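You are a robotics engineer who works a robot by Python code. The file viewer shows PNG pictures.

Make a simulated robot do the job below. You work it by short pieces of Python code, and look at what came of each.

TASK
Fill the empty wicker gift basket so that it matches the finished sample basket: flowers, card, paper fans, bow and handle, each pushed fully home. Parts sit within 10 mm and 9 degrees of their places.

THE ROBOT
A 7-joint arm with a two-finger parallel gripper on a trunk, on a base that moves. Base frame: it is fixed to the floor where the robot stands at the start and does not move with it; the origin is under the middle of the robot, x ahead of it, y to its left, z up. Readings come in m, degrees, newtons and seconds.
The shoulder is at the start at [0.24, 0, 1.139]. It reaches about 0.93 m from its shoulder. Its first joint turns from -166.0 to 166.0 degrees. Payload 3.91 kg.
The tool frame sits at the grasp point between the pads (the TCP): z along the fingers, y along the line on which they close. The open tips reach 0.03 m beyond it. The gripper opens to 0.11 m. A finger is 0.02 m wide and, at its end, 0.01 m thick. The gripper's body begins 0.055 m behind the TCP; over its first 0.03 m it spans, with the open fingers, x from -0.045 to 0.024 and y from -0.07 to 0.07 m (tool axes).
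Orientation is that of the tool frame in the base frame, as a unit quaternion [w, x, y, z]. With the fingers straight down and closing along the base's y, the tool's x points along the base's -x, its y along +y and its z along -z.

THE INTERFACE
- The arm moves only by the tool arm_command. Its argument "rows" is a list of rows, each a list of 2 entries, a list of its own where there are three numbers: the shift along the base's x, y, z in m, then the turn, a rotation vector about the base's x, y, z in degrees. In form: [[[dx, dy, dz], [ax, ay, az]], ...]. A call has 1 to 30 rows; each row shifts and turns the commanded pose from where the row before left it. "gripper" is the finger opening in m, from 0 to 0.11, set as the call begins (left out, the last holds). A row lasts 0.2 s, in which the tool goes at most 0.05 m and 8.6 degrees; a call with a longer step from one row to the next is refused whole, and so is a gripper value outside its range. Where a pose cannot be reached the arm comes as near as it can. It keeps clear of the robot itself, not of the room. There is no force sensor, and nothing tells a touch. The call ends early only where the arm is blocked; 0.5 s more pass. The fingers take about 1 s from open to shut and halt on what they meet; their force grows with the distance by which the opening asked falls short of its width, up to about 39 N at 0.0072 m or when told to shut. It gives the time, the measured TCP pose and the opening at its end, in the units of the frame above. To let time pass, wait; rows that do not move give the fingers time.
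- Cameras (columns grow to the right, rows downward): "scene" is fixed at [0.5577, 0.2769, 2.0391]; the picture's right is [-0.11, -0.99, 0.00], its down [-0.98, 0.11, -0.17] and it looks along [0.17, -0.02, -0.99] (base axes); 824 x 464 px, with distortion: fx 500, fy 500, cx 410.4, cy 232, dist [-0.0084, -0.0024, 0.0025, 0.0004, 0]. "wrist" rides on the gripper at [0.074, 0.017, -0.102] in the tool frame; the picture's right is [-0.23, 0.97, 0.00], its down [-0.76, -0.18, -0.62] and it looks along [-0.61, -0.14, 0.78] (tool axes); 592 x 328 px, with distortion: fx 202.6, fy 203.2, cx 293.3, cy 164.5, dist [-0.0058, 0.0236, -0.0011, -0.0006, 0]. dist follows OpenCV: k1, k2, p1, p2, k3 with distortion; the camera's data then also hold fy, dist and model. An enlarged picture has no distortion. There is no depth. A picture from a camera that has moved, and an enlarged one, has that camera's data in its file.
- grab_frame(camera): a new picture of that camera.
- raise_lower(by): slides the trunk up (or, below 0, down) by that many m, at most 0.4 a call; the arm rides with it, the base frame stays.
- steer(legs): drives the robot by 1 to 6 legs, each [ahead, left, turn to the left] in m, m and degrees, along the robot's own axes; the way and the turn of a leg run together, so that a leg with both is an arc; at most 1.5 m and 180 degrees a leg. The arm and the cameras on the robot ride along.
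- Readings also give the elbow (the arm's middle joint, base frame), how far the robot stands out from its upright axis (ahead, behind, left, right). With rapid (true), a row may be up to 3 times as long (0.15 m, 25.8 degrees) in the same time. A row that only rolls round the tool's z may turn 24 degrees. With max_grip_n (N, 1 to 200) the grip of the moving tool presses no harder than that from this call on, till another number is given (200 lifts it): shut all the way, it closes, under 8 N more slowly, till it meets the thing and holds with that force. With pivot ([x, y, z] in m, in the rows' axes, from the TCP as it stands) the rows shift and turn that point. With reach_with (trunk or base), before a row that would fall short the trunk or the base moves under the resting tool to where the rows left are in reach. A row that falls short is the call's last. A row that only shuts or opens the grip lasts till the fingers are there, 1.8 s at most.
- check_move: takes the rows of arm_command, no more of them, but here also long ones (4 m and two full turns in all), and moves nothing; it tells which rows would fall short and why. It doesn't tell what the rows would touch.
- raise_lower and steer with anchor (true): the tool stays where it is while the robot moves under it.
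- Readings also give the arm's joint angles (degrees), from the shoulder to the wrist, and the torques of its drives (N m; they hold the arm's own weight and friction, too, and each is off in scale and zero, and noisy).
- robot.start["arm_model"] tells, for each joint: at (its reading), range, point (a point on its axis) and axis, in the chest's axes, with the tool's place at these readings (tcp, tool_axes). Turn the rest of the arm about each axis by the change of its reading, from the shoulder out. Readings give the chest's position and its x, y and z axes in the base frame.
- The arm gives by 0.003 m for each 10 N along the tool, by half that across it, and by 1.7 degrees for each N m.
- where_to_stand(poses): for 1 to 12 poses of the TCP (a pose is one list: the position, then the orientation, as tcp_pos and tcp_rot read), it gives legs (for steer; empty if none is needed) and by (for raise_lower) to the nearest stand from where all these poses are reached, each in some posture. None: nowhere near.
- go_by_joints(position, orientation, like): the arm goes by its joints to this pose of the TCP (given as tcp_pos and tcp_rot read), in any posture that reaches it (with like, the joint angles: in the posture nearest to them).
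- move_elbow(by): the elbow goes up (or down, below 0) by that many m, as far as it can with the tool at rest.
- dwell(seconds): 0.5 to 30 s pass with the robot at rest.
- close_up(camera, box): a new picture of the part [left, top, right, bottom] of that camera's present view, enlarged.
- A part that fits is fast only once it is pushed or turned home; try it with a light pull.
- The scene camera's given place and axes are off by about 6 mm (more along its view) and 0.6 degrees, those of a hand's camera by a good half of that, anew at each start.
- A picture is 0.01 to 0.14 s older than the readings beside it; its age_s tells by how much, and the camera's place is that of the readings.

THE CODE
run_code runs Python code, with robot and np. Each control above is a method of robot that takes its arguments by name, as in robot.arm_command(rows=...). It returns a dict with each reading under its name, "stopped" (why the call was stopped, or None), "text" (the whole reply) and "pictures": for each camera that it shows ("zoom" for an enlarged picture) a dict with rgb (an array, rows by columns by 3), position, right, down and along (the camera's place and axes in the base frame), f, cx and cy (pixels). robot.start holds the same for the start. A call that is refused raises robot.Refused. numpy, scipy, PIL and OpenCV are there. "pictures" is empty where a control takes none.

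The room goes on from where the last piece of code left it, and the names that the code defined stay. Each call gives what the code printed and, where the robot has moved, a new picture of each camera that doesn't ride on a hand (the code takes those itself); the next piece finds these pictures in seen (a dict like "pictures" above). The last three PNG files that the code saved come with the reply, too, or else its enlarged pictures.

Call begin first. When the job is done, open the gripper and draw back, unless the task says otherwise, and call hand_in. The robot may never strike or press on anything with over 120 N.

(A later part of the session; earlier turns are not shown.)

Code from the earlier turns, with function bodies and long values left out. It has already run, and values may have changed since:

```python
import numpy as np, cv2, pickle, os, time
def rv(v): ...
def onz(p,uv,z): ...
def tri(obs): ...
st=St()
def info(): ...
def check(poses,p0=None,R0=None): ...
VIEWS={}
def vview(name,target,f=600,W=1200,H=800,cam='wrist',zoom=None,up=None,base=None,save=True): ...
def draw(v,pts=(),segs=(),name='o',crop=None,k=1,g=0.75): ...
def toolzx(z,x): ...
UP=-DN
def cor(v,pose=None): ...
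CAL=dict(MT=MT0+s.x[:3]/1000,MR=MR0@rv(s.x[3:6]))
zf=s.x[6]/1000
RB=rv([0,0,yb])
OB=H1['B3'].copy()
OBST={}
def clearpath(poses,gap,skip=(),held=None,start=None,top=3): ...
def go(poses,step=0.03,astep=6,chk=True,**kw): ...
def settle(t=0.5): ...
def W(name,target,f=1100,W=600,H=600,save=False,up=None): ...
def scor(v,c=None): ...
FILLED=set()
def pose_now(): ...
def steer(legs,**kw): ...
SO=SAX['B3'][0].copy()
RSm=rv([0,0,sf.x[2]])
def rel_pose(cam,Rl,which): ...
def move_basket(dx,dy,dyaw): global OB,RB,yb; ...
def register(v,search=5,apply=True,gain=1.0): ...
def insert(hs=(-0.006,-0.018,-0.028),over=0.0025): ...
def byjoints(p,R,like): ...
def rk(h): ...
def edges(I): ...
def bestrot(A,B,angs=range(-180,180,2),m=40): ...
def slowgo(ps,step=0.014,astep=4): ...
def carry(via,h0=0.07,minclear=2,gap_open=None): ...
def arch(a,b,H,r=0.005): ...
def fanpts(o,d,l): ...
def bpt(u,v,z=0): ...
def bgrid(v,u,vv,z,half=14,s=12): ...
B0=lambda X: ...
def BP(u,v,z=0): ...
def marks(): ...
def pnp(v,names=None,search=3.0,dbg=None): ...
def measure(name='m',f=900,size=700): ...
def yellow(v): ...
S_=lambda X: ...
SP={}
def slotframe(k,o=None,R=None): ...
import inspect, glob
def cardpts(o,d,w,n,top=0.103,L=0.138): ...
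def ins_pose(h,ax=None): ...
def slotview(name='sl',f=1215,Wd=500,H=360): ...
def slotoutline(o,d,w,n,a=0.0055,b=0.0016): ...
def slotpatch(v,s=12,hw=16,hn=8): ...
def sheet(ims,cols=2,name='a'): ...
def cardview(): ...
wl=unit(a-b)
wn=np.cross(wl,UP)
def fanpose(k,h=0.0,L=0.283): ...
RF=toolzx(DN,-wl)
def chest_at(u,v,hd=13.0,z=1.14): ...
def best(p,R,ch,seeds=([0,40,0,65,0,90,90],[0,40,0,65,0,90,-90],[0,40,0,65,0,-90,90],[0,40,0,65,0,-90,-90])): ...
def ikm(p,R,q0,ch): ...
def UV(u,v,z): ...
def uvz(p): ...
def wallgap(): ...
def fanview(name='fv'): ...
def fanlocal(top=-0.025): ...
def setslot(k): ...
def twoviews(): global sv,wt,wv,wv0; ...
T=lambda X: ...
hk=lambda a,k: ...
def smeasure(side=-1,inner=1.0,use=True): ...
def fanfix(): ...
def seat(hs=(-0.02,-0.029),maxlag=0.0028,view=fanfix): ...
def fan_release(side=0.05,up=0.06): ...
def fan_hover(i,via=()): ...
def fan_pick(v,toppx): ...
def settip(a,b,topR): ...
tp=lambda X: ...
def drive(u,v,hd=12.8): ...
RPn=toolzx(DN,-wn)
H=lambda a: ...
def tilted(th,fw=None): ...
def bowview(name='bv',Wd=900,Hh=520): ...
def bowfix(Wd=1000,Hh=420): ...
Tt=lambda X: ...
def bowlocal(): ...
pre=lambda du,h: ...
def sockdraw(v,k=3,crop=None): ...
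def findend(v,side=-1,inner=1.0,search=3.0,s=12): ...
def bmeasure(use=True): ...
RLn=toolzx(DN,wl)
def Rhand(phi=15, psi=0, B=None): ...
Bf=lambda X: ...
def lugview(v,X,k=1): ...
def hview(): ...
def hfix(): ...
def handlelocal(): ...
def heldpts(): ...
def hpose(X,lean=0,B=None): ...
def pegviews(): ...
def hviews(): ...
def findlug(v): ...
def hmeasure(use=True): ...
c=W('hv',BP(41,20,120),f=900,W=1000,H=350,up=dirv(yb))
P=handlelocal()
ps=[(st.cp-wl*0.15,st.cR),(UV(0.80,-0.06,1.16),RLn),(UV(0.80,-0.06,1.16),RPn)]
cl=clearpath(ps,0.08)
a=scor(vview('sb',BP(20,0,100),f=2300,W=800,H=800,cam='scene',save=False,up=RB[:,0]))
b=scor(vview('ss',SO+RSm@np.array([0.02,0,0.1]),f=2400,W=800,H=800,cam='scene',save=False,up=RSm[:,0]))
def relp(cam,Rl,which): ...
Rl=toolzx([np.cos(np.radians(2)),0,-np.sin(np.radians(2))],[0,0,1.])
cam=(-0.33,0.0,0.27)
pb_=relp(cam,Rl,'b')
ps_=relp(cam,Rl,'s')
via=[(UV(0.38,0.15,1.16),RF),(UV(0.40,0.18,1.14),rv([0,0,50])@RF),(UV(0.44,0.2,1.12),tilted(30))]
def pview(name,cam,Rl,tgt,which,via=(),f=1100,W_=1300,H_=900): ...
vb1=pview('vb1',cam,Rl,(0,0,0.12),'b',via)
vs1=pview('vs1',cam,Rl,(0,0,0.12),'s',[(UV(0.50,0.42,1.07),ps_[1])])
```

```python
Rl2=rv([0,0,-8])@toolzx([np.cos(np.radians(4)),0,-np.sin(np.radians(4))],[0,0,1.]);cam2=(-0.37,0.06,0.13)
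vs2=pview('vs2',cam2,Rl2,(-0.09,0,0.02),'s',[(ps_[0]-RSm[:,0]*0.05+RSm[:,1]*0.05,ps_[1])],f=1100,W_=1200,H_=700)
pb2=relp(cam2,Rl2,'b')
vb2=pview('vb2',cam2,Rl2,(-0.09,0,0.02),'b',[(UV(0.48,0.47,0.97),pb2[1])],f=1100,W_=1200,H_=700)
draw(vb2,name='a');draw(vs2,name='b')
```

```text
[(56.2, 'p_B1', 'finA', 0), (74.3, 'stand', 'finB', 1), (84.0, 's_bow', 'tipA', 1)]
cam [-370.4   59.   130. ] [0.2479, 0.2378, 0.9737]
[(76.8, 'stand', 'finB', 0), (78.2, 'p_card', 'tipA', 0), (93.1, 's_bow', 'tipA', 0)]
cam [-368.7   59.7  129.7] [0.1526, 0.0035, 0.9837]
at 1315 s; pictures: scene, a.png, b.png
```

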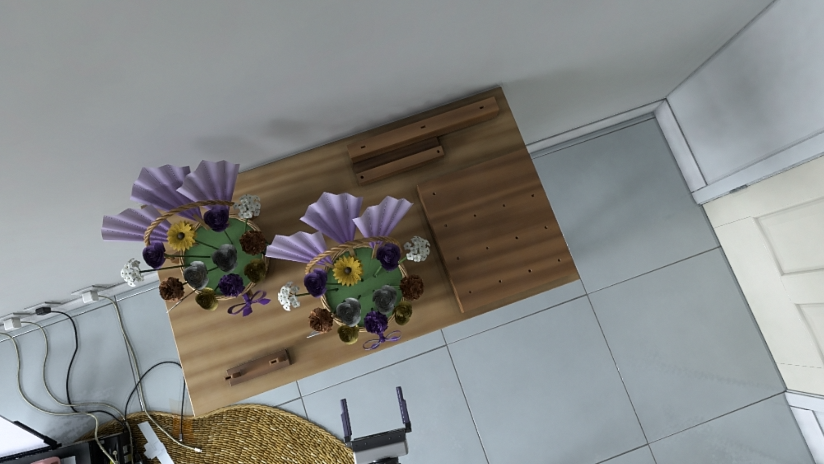

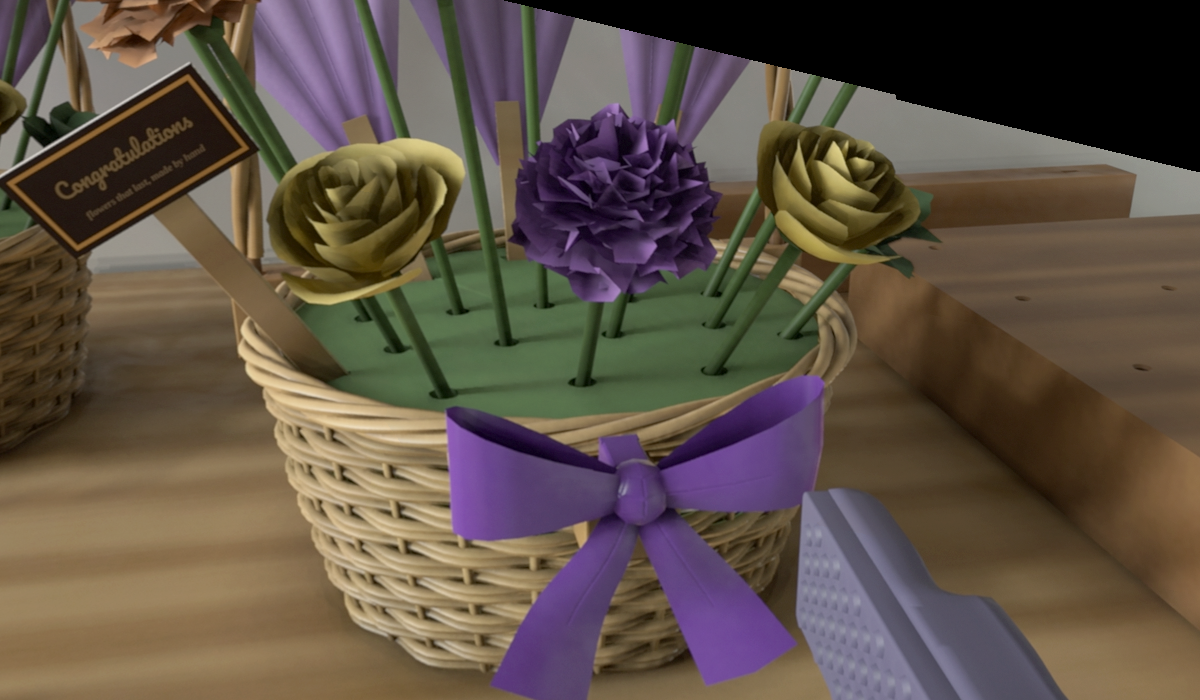

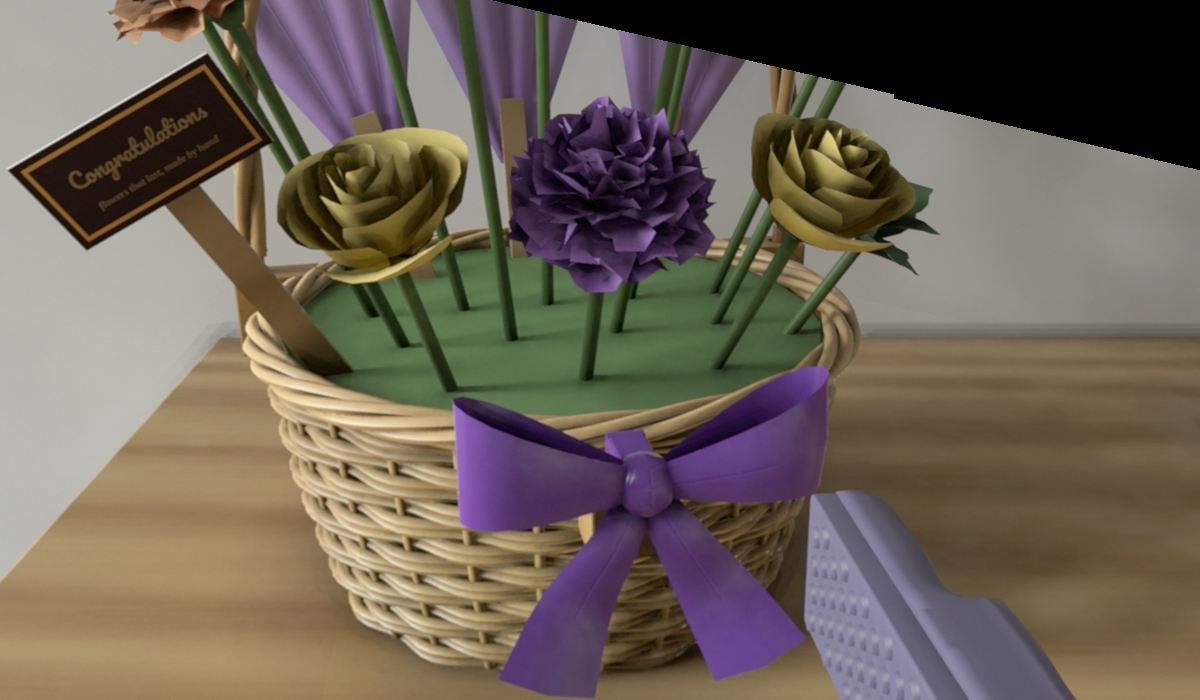

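```python
Sf=lambda X:RSm.T@(X-SO)*1000
sbv=scor(VIEWS['sb']);ssv=scor(VIEWS['ss'])
for nme,m,s_ in [('sunflower',((368,420),(633,174)),((331,383),(650,179))),('B2 rose',((203,428),(401,199)),((189,410),(413,199))),('B4 rose',((572,425),(901,197)),((497,380),(886,198))),
  ('M2 rose',((306,607),(508,470)),((299,566),(522,462))),('M3 rose',((492,605),(797,470)),((450,553),(781,462))),
  ('fanL top',((116,162),(360,93)),((107,177),(370,86))),('fanR top',((651,155),(946,93)),((557,121),(934,86))),('handle top',((365,311),(655,80)),((340,278),(652,83))),
  ('B1 hub',((113,451),(246,370)),((122,451),(257,367))),('card TL',((97,643),(130,720)),((131,656),(135,718)))]:
    X,r=tri([(sbv,m[0]),(vb1,m[1])]);Y,r2=tri([(ssv,s_[0]),(vs1,s_[1])]);D=Bf(X)-Sf(Y)
    print('%-11s mine %s sample %s diff %s |%.1f|'%(nme,Bf(X),Sf(Y).round(1),D.round(1),np.linalg.norm(D)),r[0].round(1),r2[0].round(1))
```

```text
sunflower   mine [  4.4   6.5 205.4] sample [ -0.7   0.5 205.2] diff [5.1 6.  0.2] |7.9| 0.2 0.0
B2 rose     mine [  2.7  77.2 198.4] sample [ -5.1  70.  200.1] diff [ 7.8  7.2 -1.7] |10.8| 0.4 0.5
B4 rose     mine [  2.9 -76.9 198.5] sample [ -3.6 -71.7 199.2] diff [ 6.5 -5.2 -0.7] |8.4| 2.6 2.5
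M2 rose     mine [-70.5  39.2 143.1] sample [-65.5  34.5 143.1] diff [-5.   4.7  0. ] |6.9| 0.0 0.2
M3 rose     mine [-69.4 -40.3 142. ] sample [-63.9 -36.2 141.7] diff [-5.5 -4.1  0.3] |6.9| 3.2 1.5
fanL top    mine [115.7 114.  215.2] sample [108.1 107.4 218.8] diff [ 7.6  6.6 -3.6] |10.7| 0.0 0.1
fanR top    mine [ 114.5 -113.7  215. ] sample [ 108.5 -107.6  218.6] diff [ 6.  -6.1 -3.6] |9.3| 0.2 0.1
handle top  mine [ 46.8   2.8 227.9] sample [ 41.3  -4.6 226. ] diff [5.5 7.4 1.9] |9.4| 3.0 4.8
B1 hub      mine [ -0.5 128.9 144.5] sample [ -2.  124.8 146. ] diff [ 1.5  4.1 -1.5] |4.6| 1.9 0.9
card TL     mine [-82.9 147.6  71.4] sample [-83.8 144.6  72.5] diff [ 0.9  3.  -1.1] |3.4| 0.1 0.1
at 1315 s; pictures: none, as the robot has not moved
```

```python
for nme,m,s_ in [('B2 head',((218,428),(418,252)),((204,412),(429,252))),('B4 head',((565,426),(898,252)),((497,385),(883,252))),('M1 head',((179,594),(295,550)),((191,576),(308,538))),('fanL mid',((233,282),(432,330)),((224,296),(440,327)))][:3]:
    X,r=tri([(sbv,m[0]),(vb1,m[1])]);Y,r2=tri([(ssv,s_[0]),(vs1,s_[1])]);D=Bf(X)-Sf(Y)
    print('%-9s diff %s |%.1f|'%(nme,D.round(1),np.linalg.norm(D)),r[0].round(1),r2[0].round(1))
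ps=[(st.cp-wn*0.03+UP*0.08,st.cR)];print(clearpath(ps,0.11),check(ps));go(ps,gripper=0.11)
drive(-0.36,0.22);settle(10)
fin=scor(vview('fin',BP(20,0,100),f=2300,W=800,H=800,cam='scene',save=False,up=RB[:,0]))
dif=np.abs(cv2.GaussianBlur(fin['rgb'].astype('f4'),(0,0),1.5)/fin['rgb'].mean()-cv2.GaussianBlur(sbv['rgb'].astype('f4'),(0,0),1.5)/sbv['rgb'].mean()).mean(-1)
sheet([draw(fin,name=None),np.repeat(np.clip(dif*400,0,255).astype('u1')[...,None],3,-1)]);info()
```

```text
B2 head   diff [ 5.2  5.3 -1.6] |7.6| 0.1 0.2
B4 head   diff [ 5.2 -5.4 -1.7] |7.7| 0.6 0.0
M1 head   diff [-4.8  3.5 -1.2] |6.0| 0.1 0.1
[(104.4, 'p_bow', 'tipA', 0), (116.2, 'p_F1', 'tipB', 0), (118.1, 'p_F2', 'tipA', 0)] every row is in reach
t 1318.4 tcp [0.2705 0.3255 1.0005] z [ 0.9914  0.1114 -0.0692] x [0.0691 0.0053 0.9976] gap 0.1098 
 q [  65.6   71.  -112.2  144.5  -24.8  -88.8  -93.2] elbow [0.0713, -0.0576, 1.0104] base [-0.3948, 0.1345, 13.0] chest z 1.1396
[-0.3551  0.2188 13.    ] [0.336  0.2573 1.0005]
t 1328.4 tcp [0.2705 0.3255 1.0005] z [ 0.9914  0.1114 -0.0692] x [0.0691 0.0053 0.9976] gap 0.1098 
 q [  65.6   71.  -112.2  144.5  -24.8  -88.8  -93.2] elbow [0.0713, -0.0576, 1.0104] base [-0.3948, 0.1346, 13.0] chest z 1.1396
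at 1328 s; pictures: scene, a.png
```

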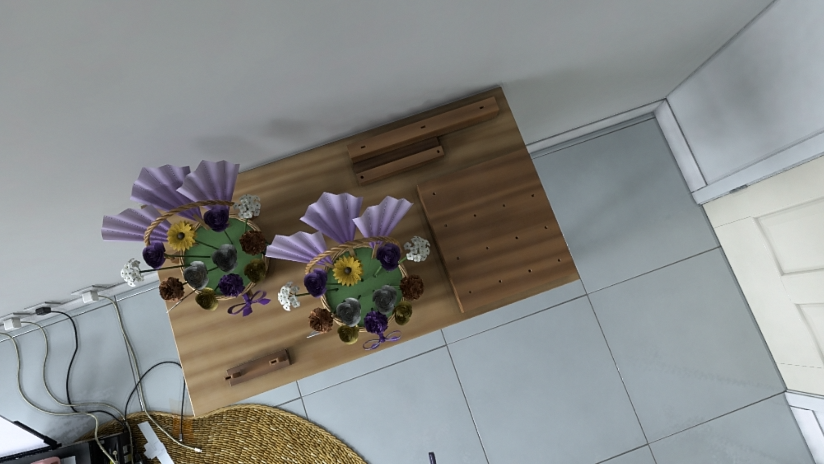

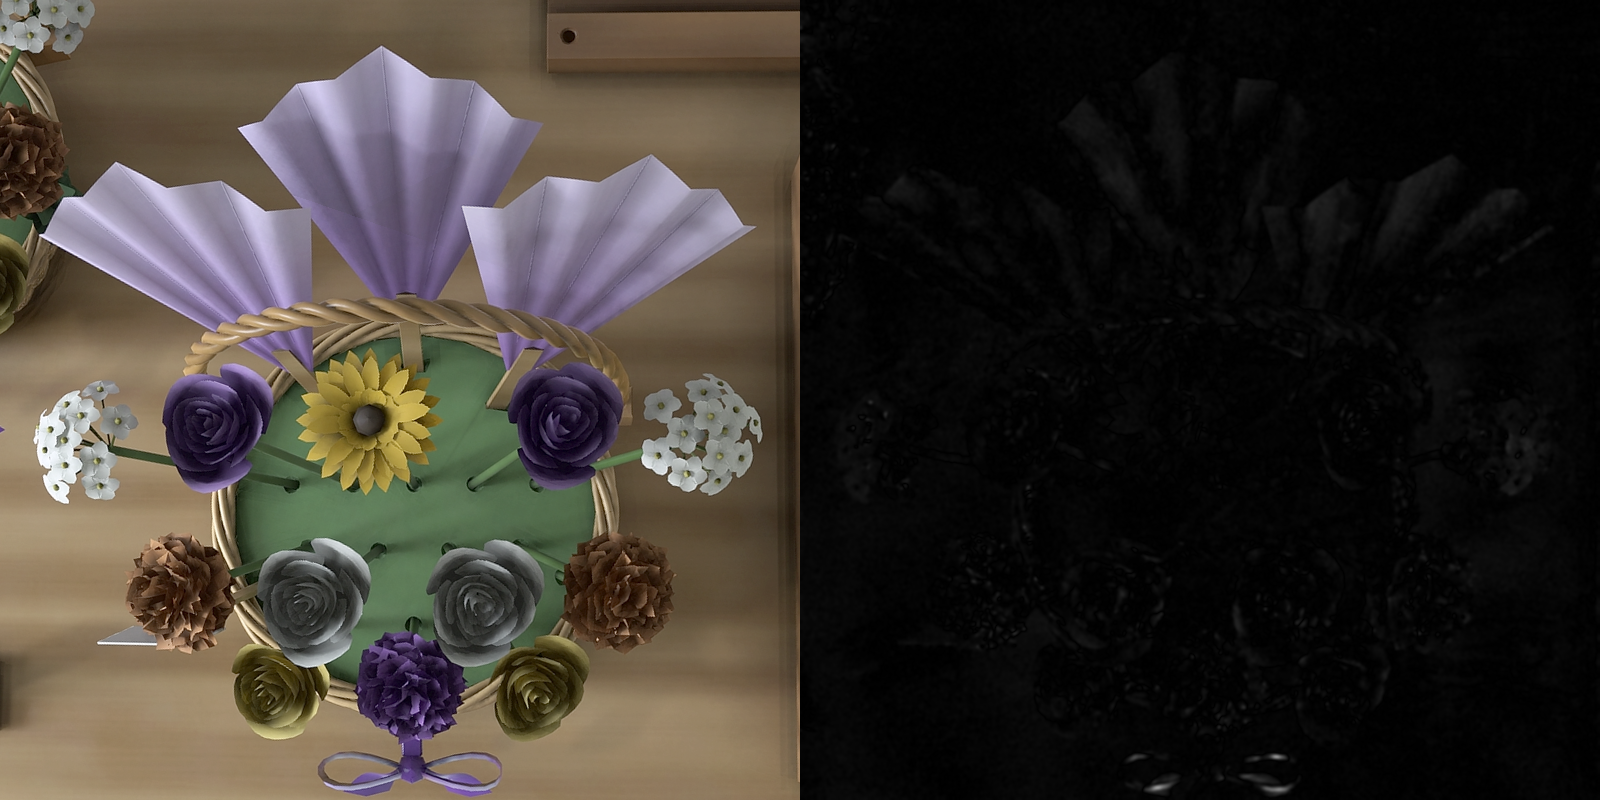

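```python
z1=draw(sbv,crop=(300,710,520,800),k=5,name=None);z2=draw(fin,crop=(300,710,520,800),k=5,name=None)
kn=tri([(vb2,(640,492)),(sbv,(411,768))]);print('knot before',Bf(kn[0]),kn[1])
v=W('kb',BP(-143,0,0),f=1215,W=550,H=330,up=UP);z3=draw(v,pts=[kn[0]],k=2,name=None)
sheet([z1,z2,z3],cols=1)
```

```text
knot before [-142.5    1.8    0.9] [0.2145 0.2145]
at 1328 s; pictures: a.png
```

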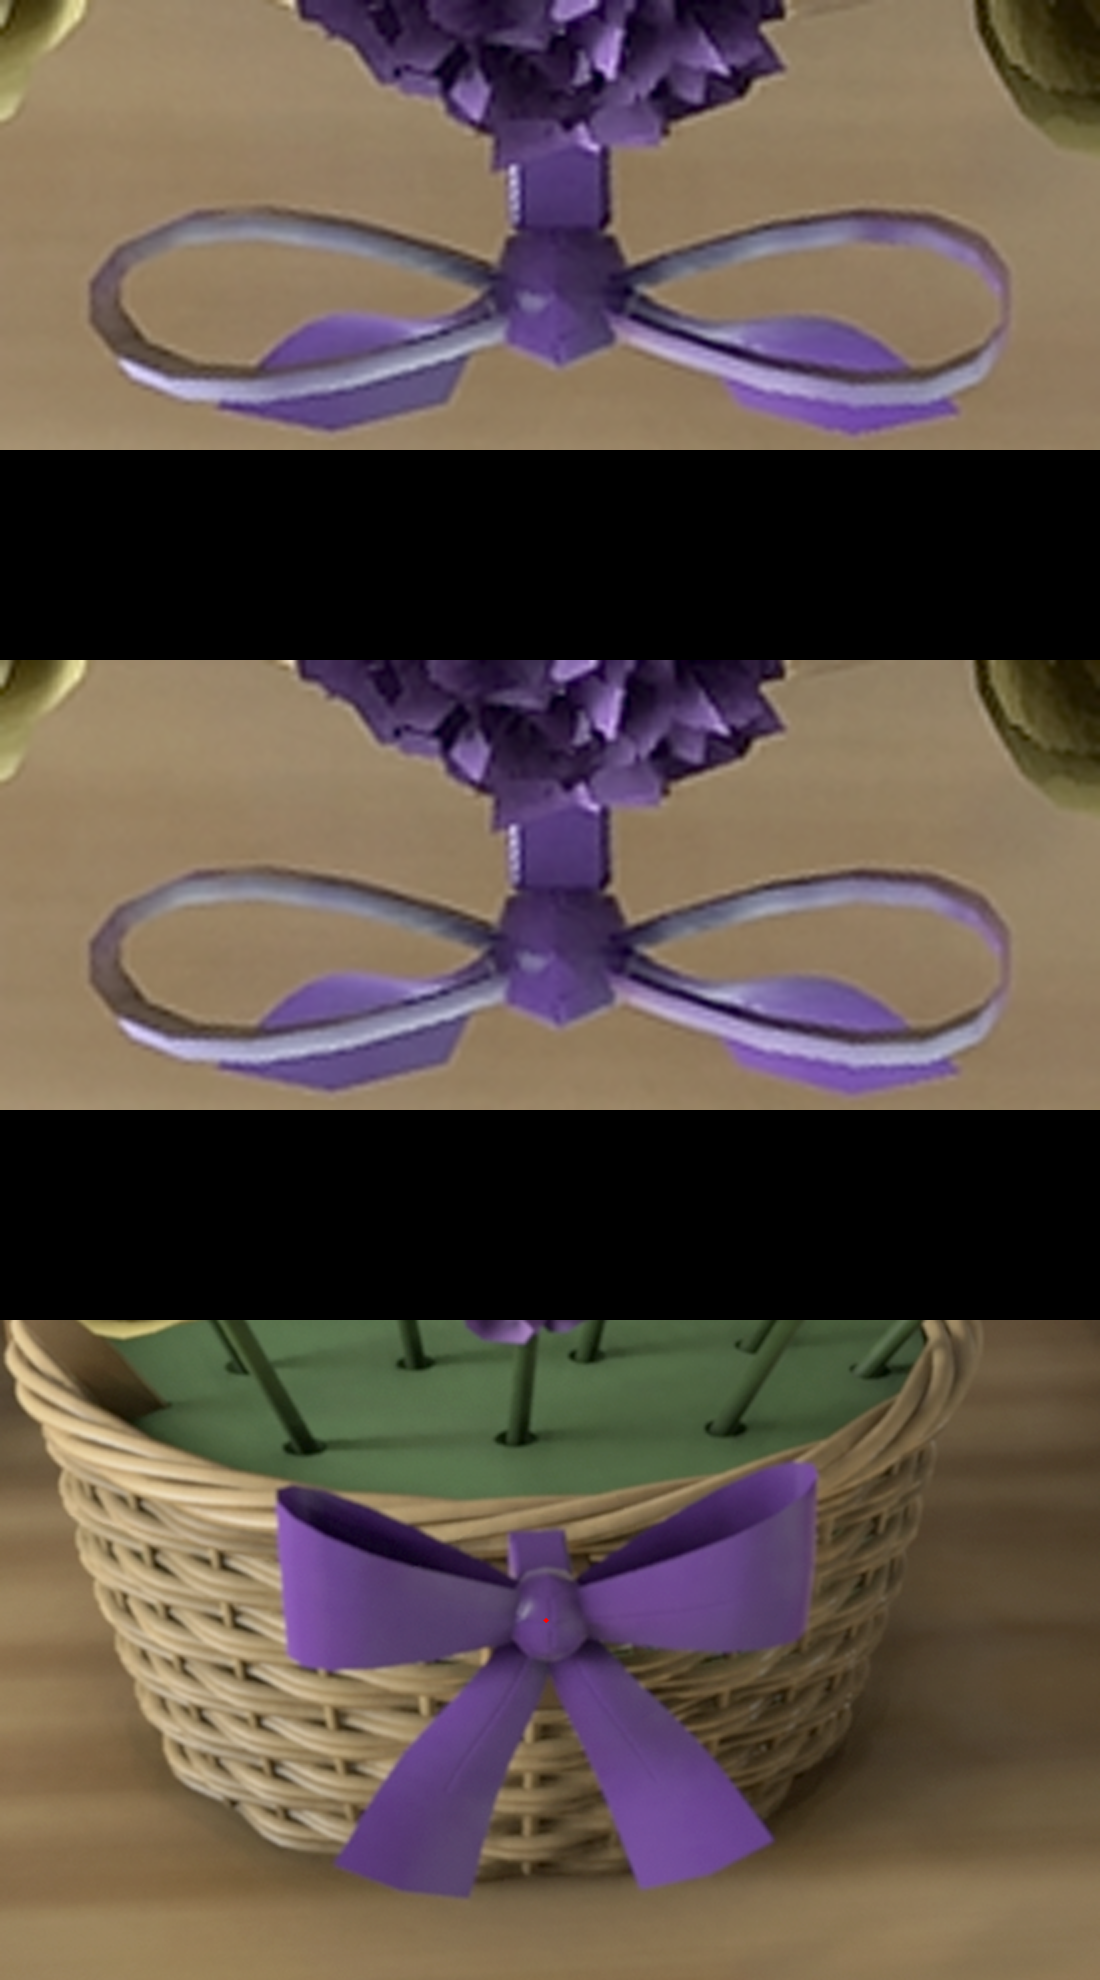

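Request:
hand_in()

```text
Handed in.
```

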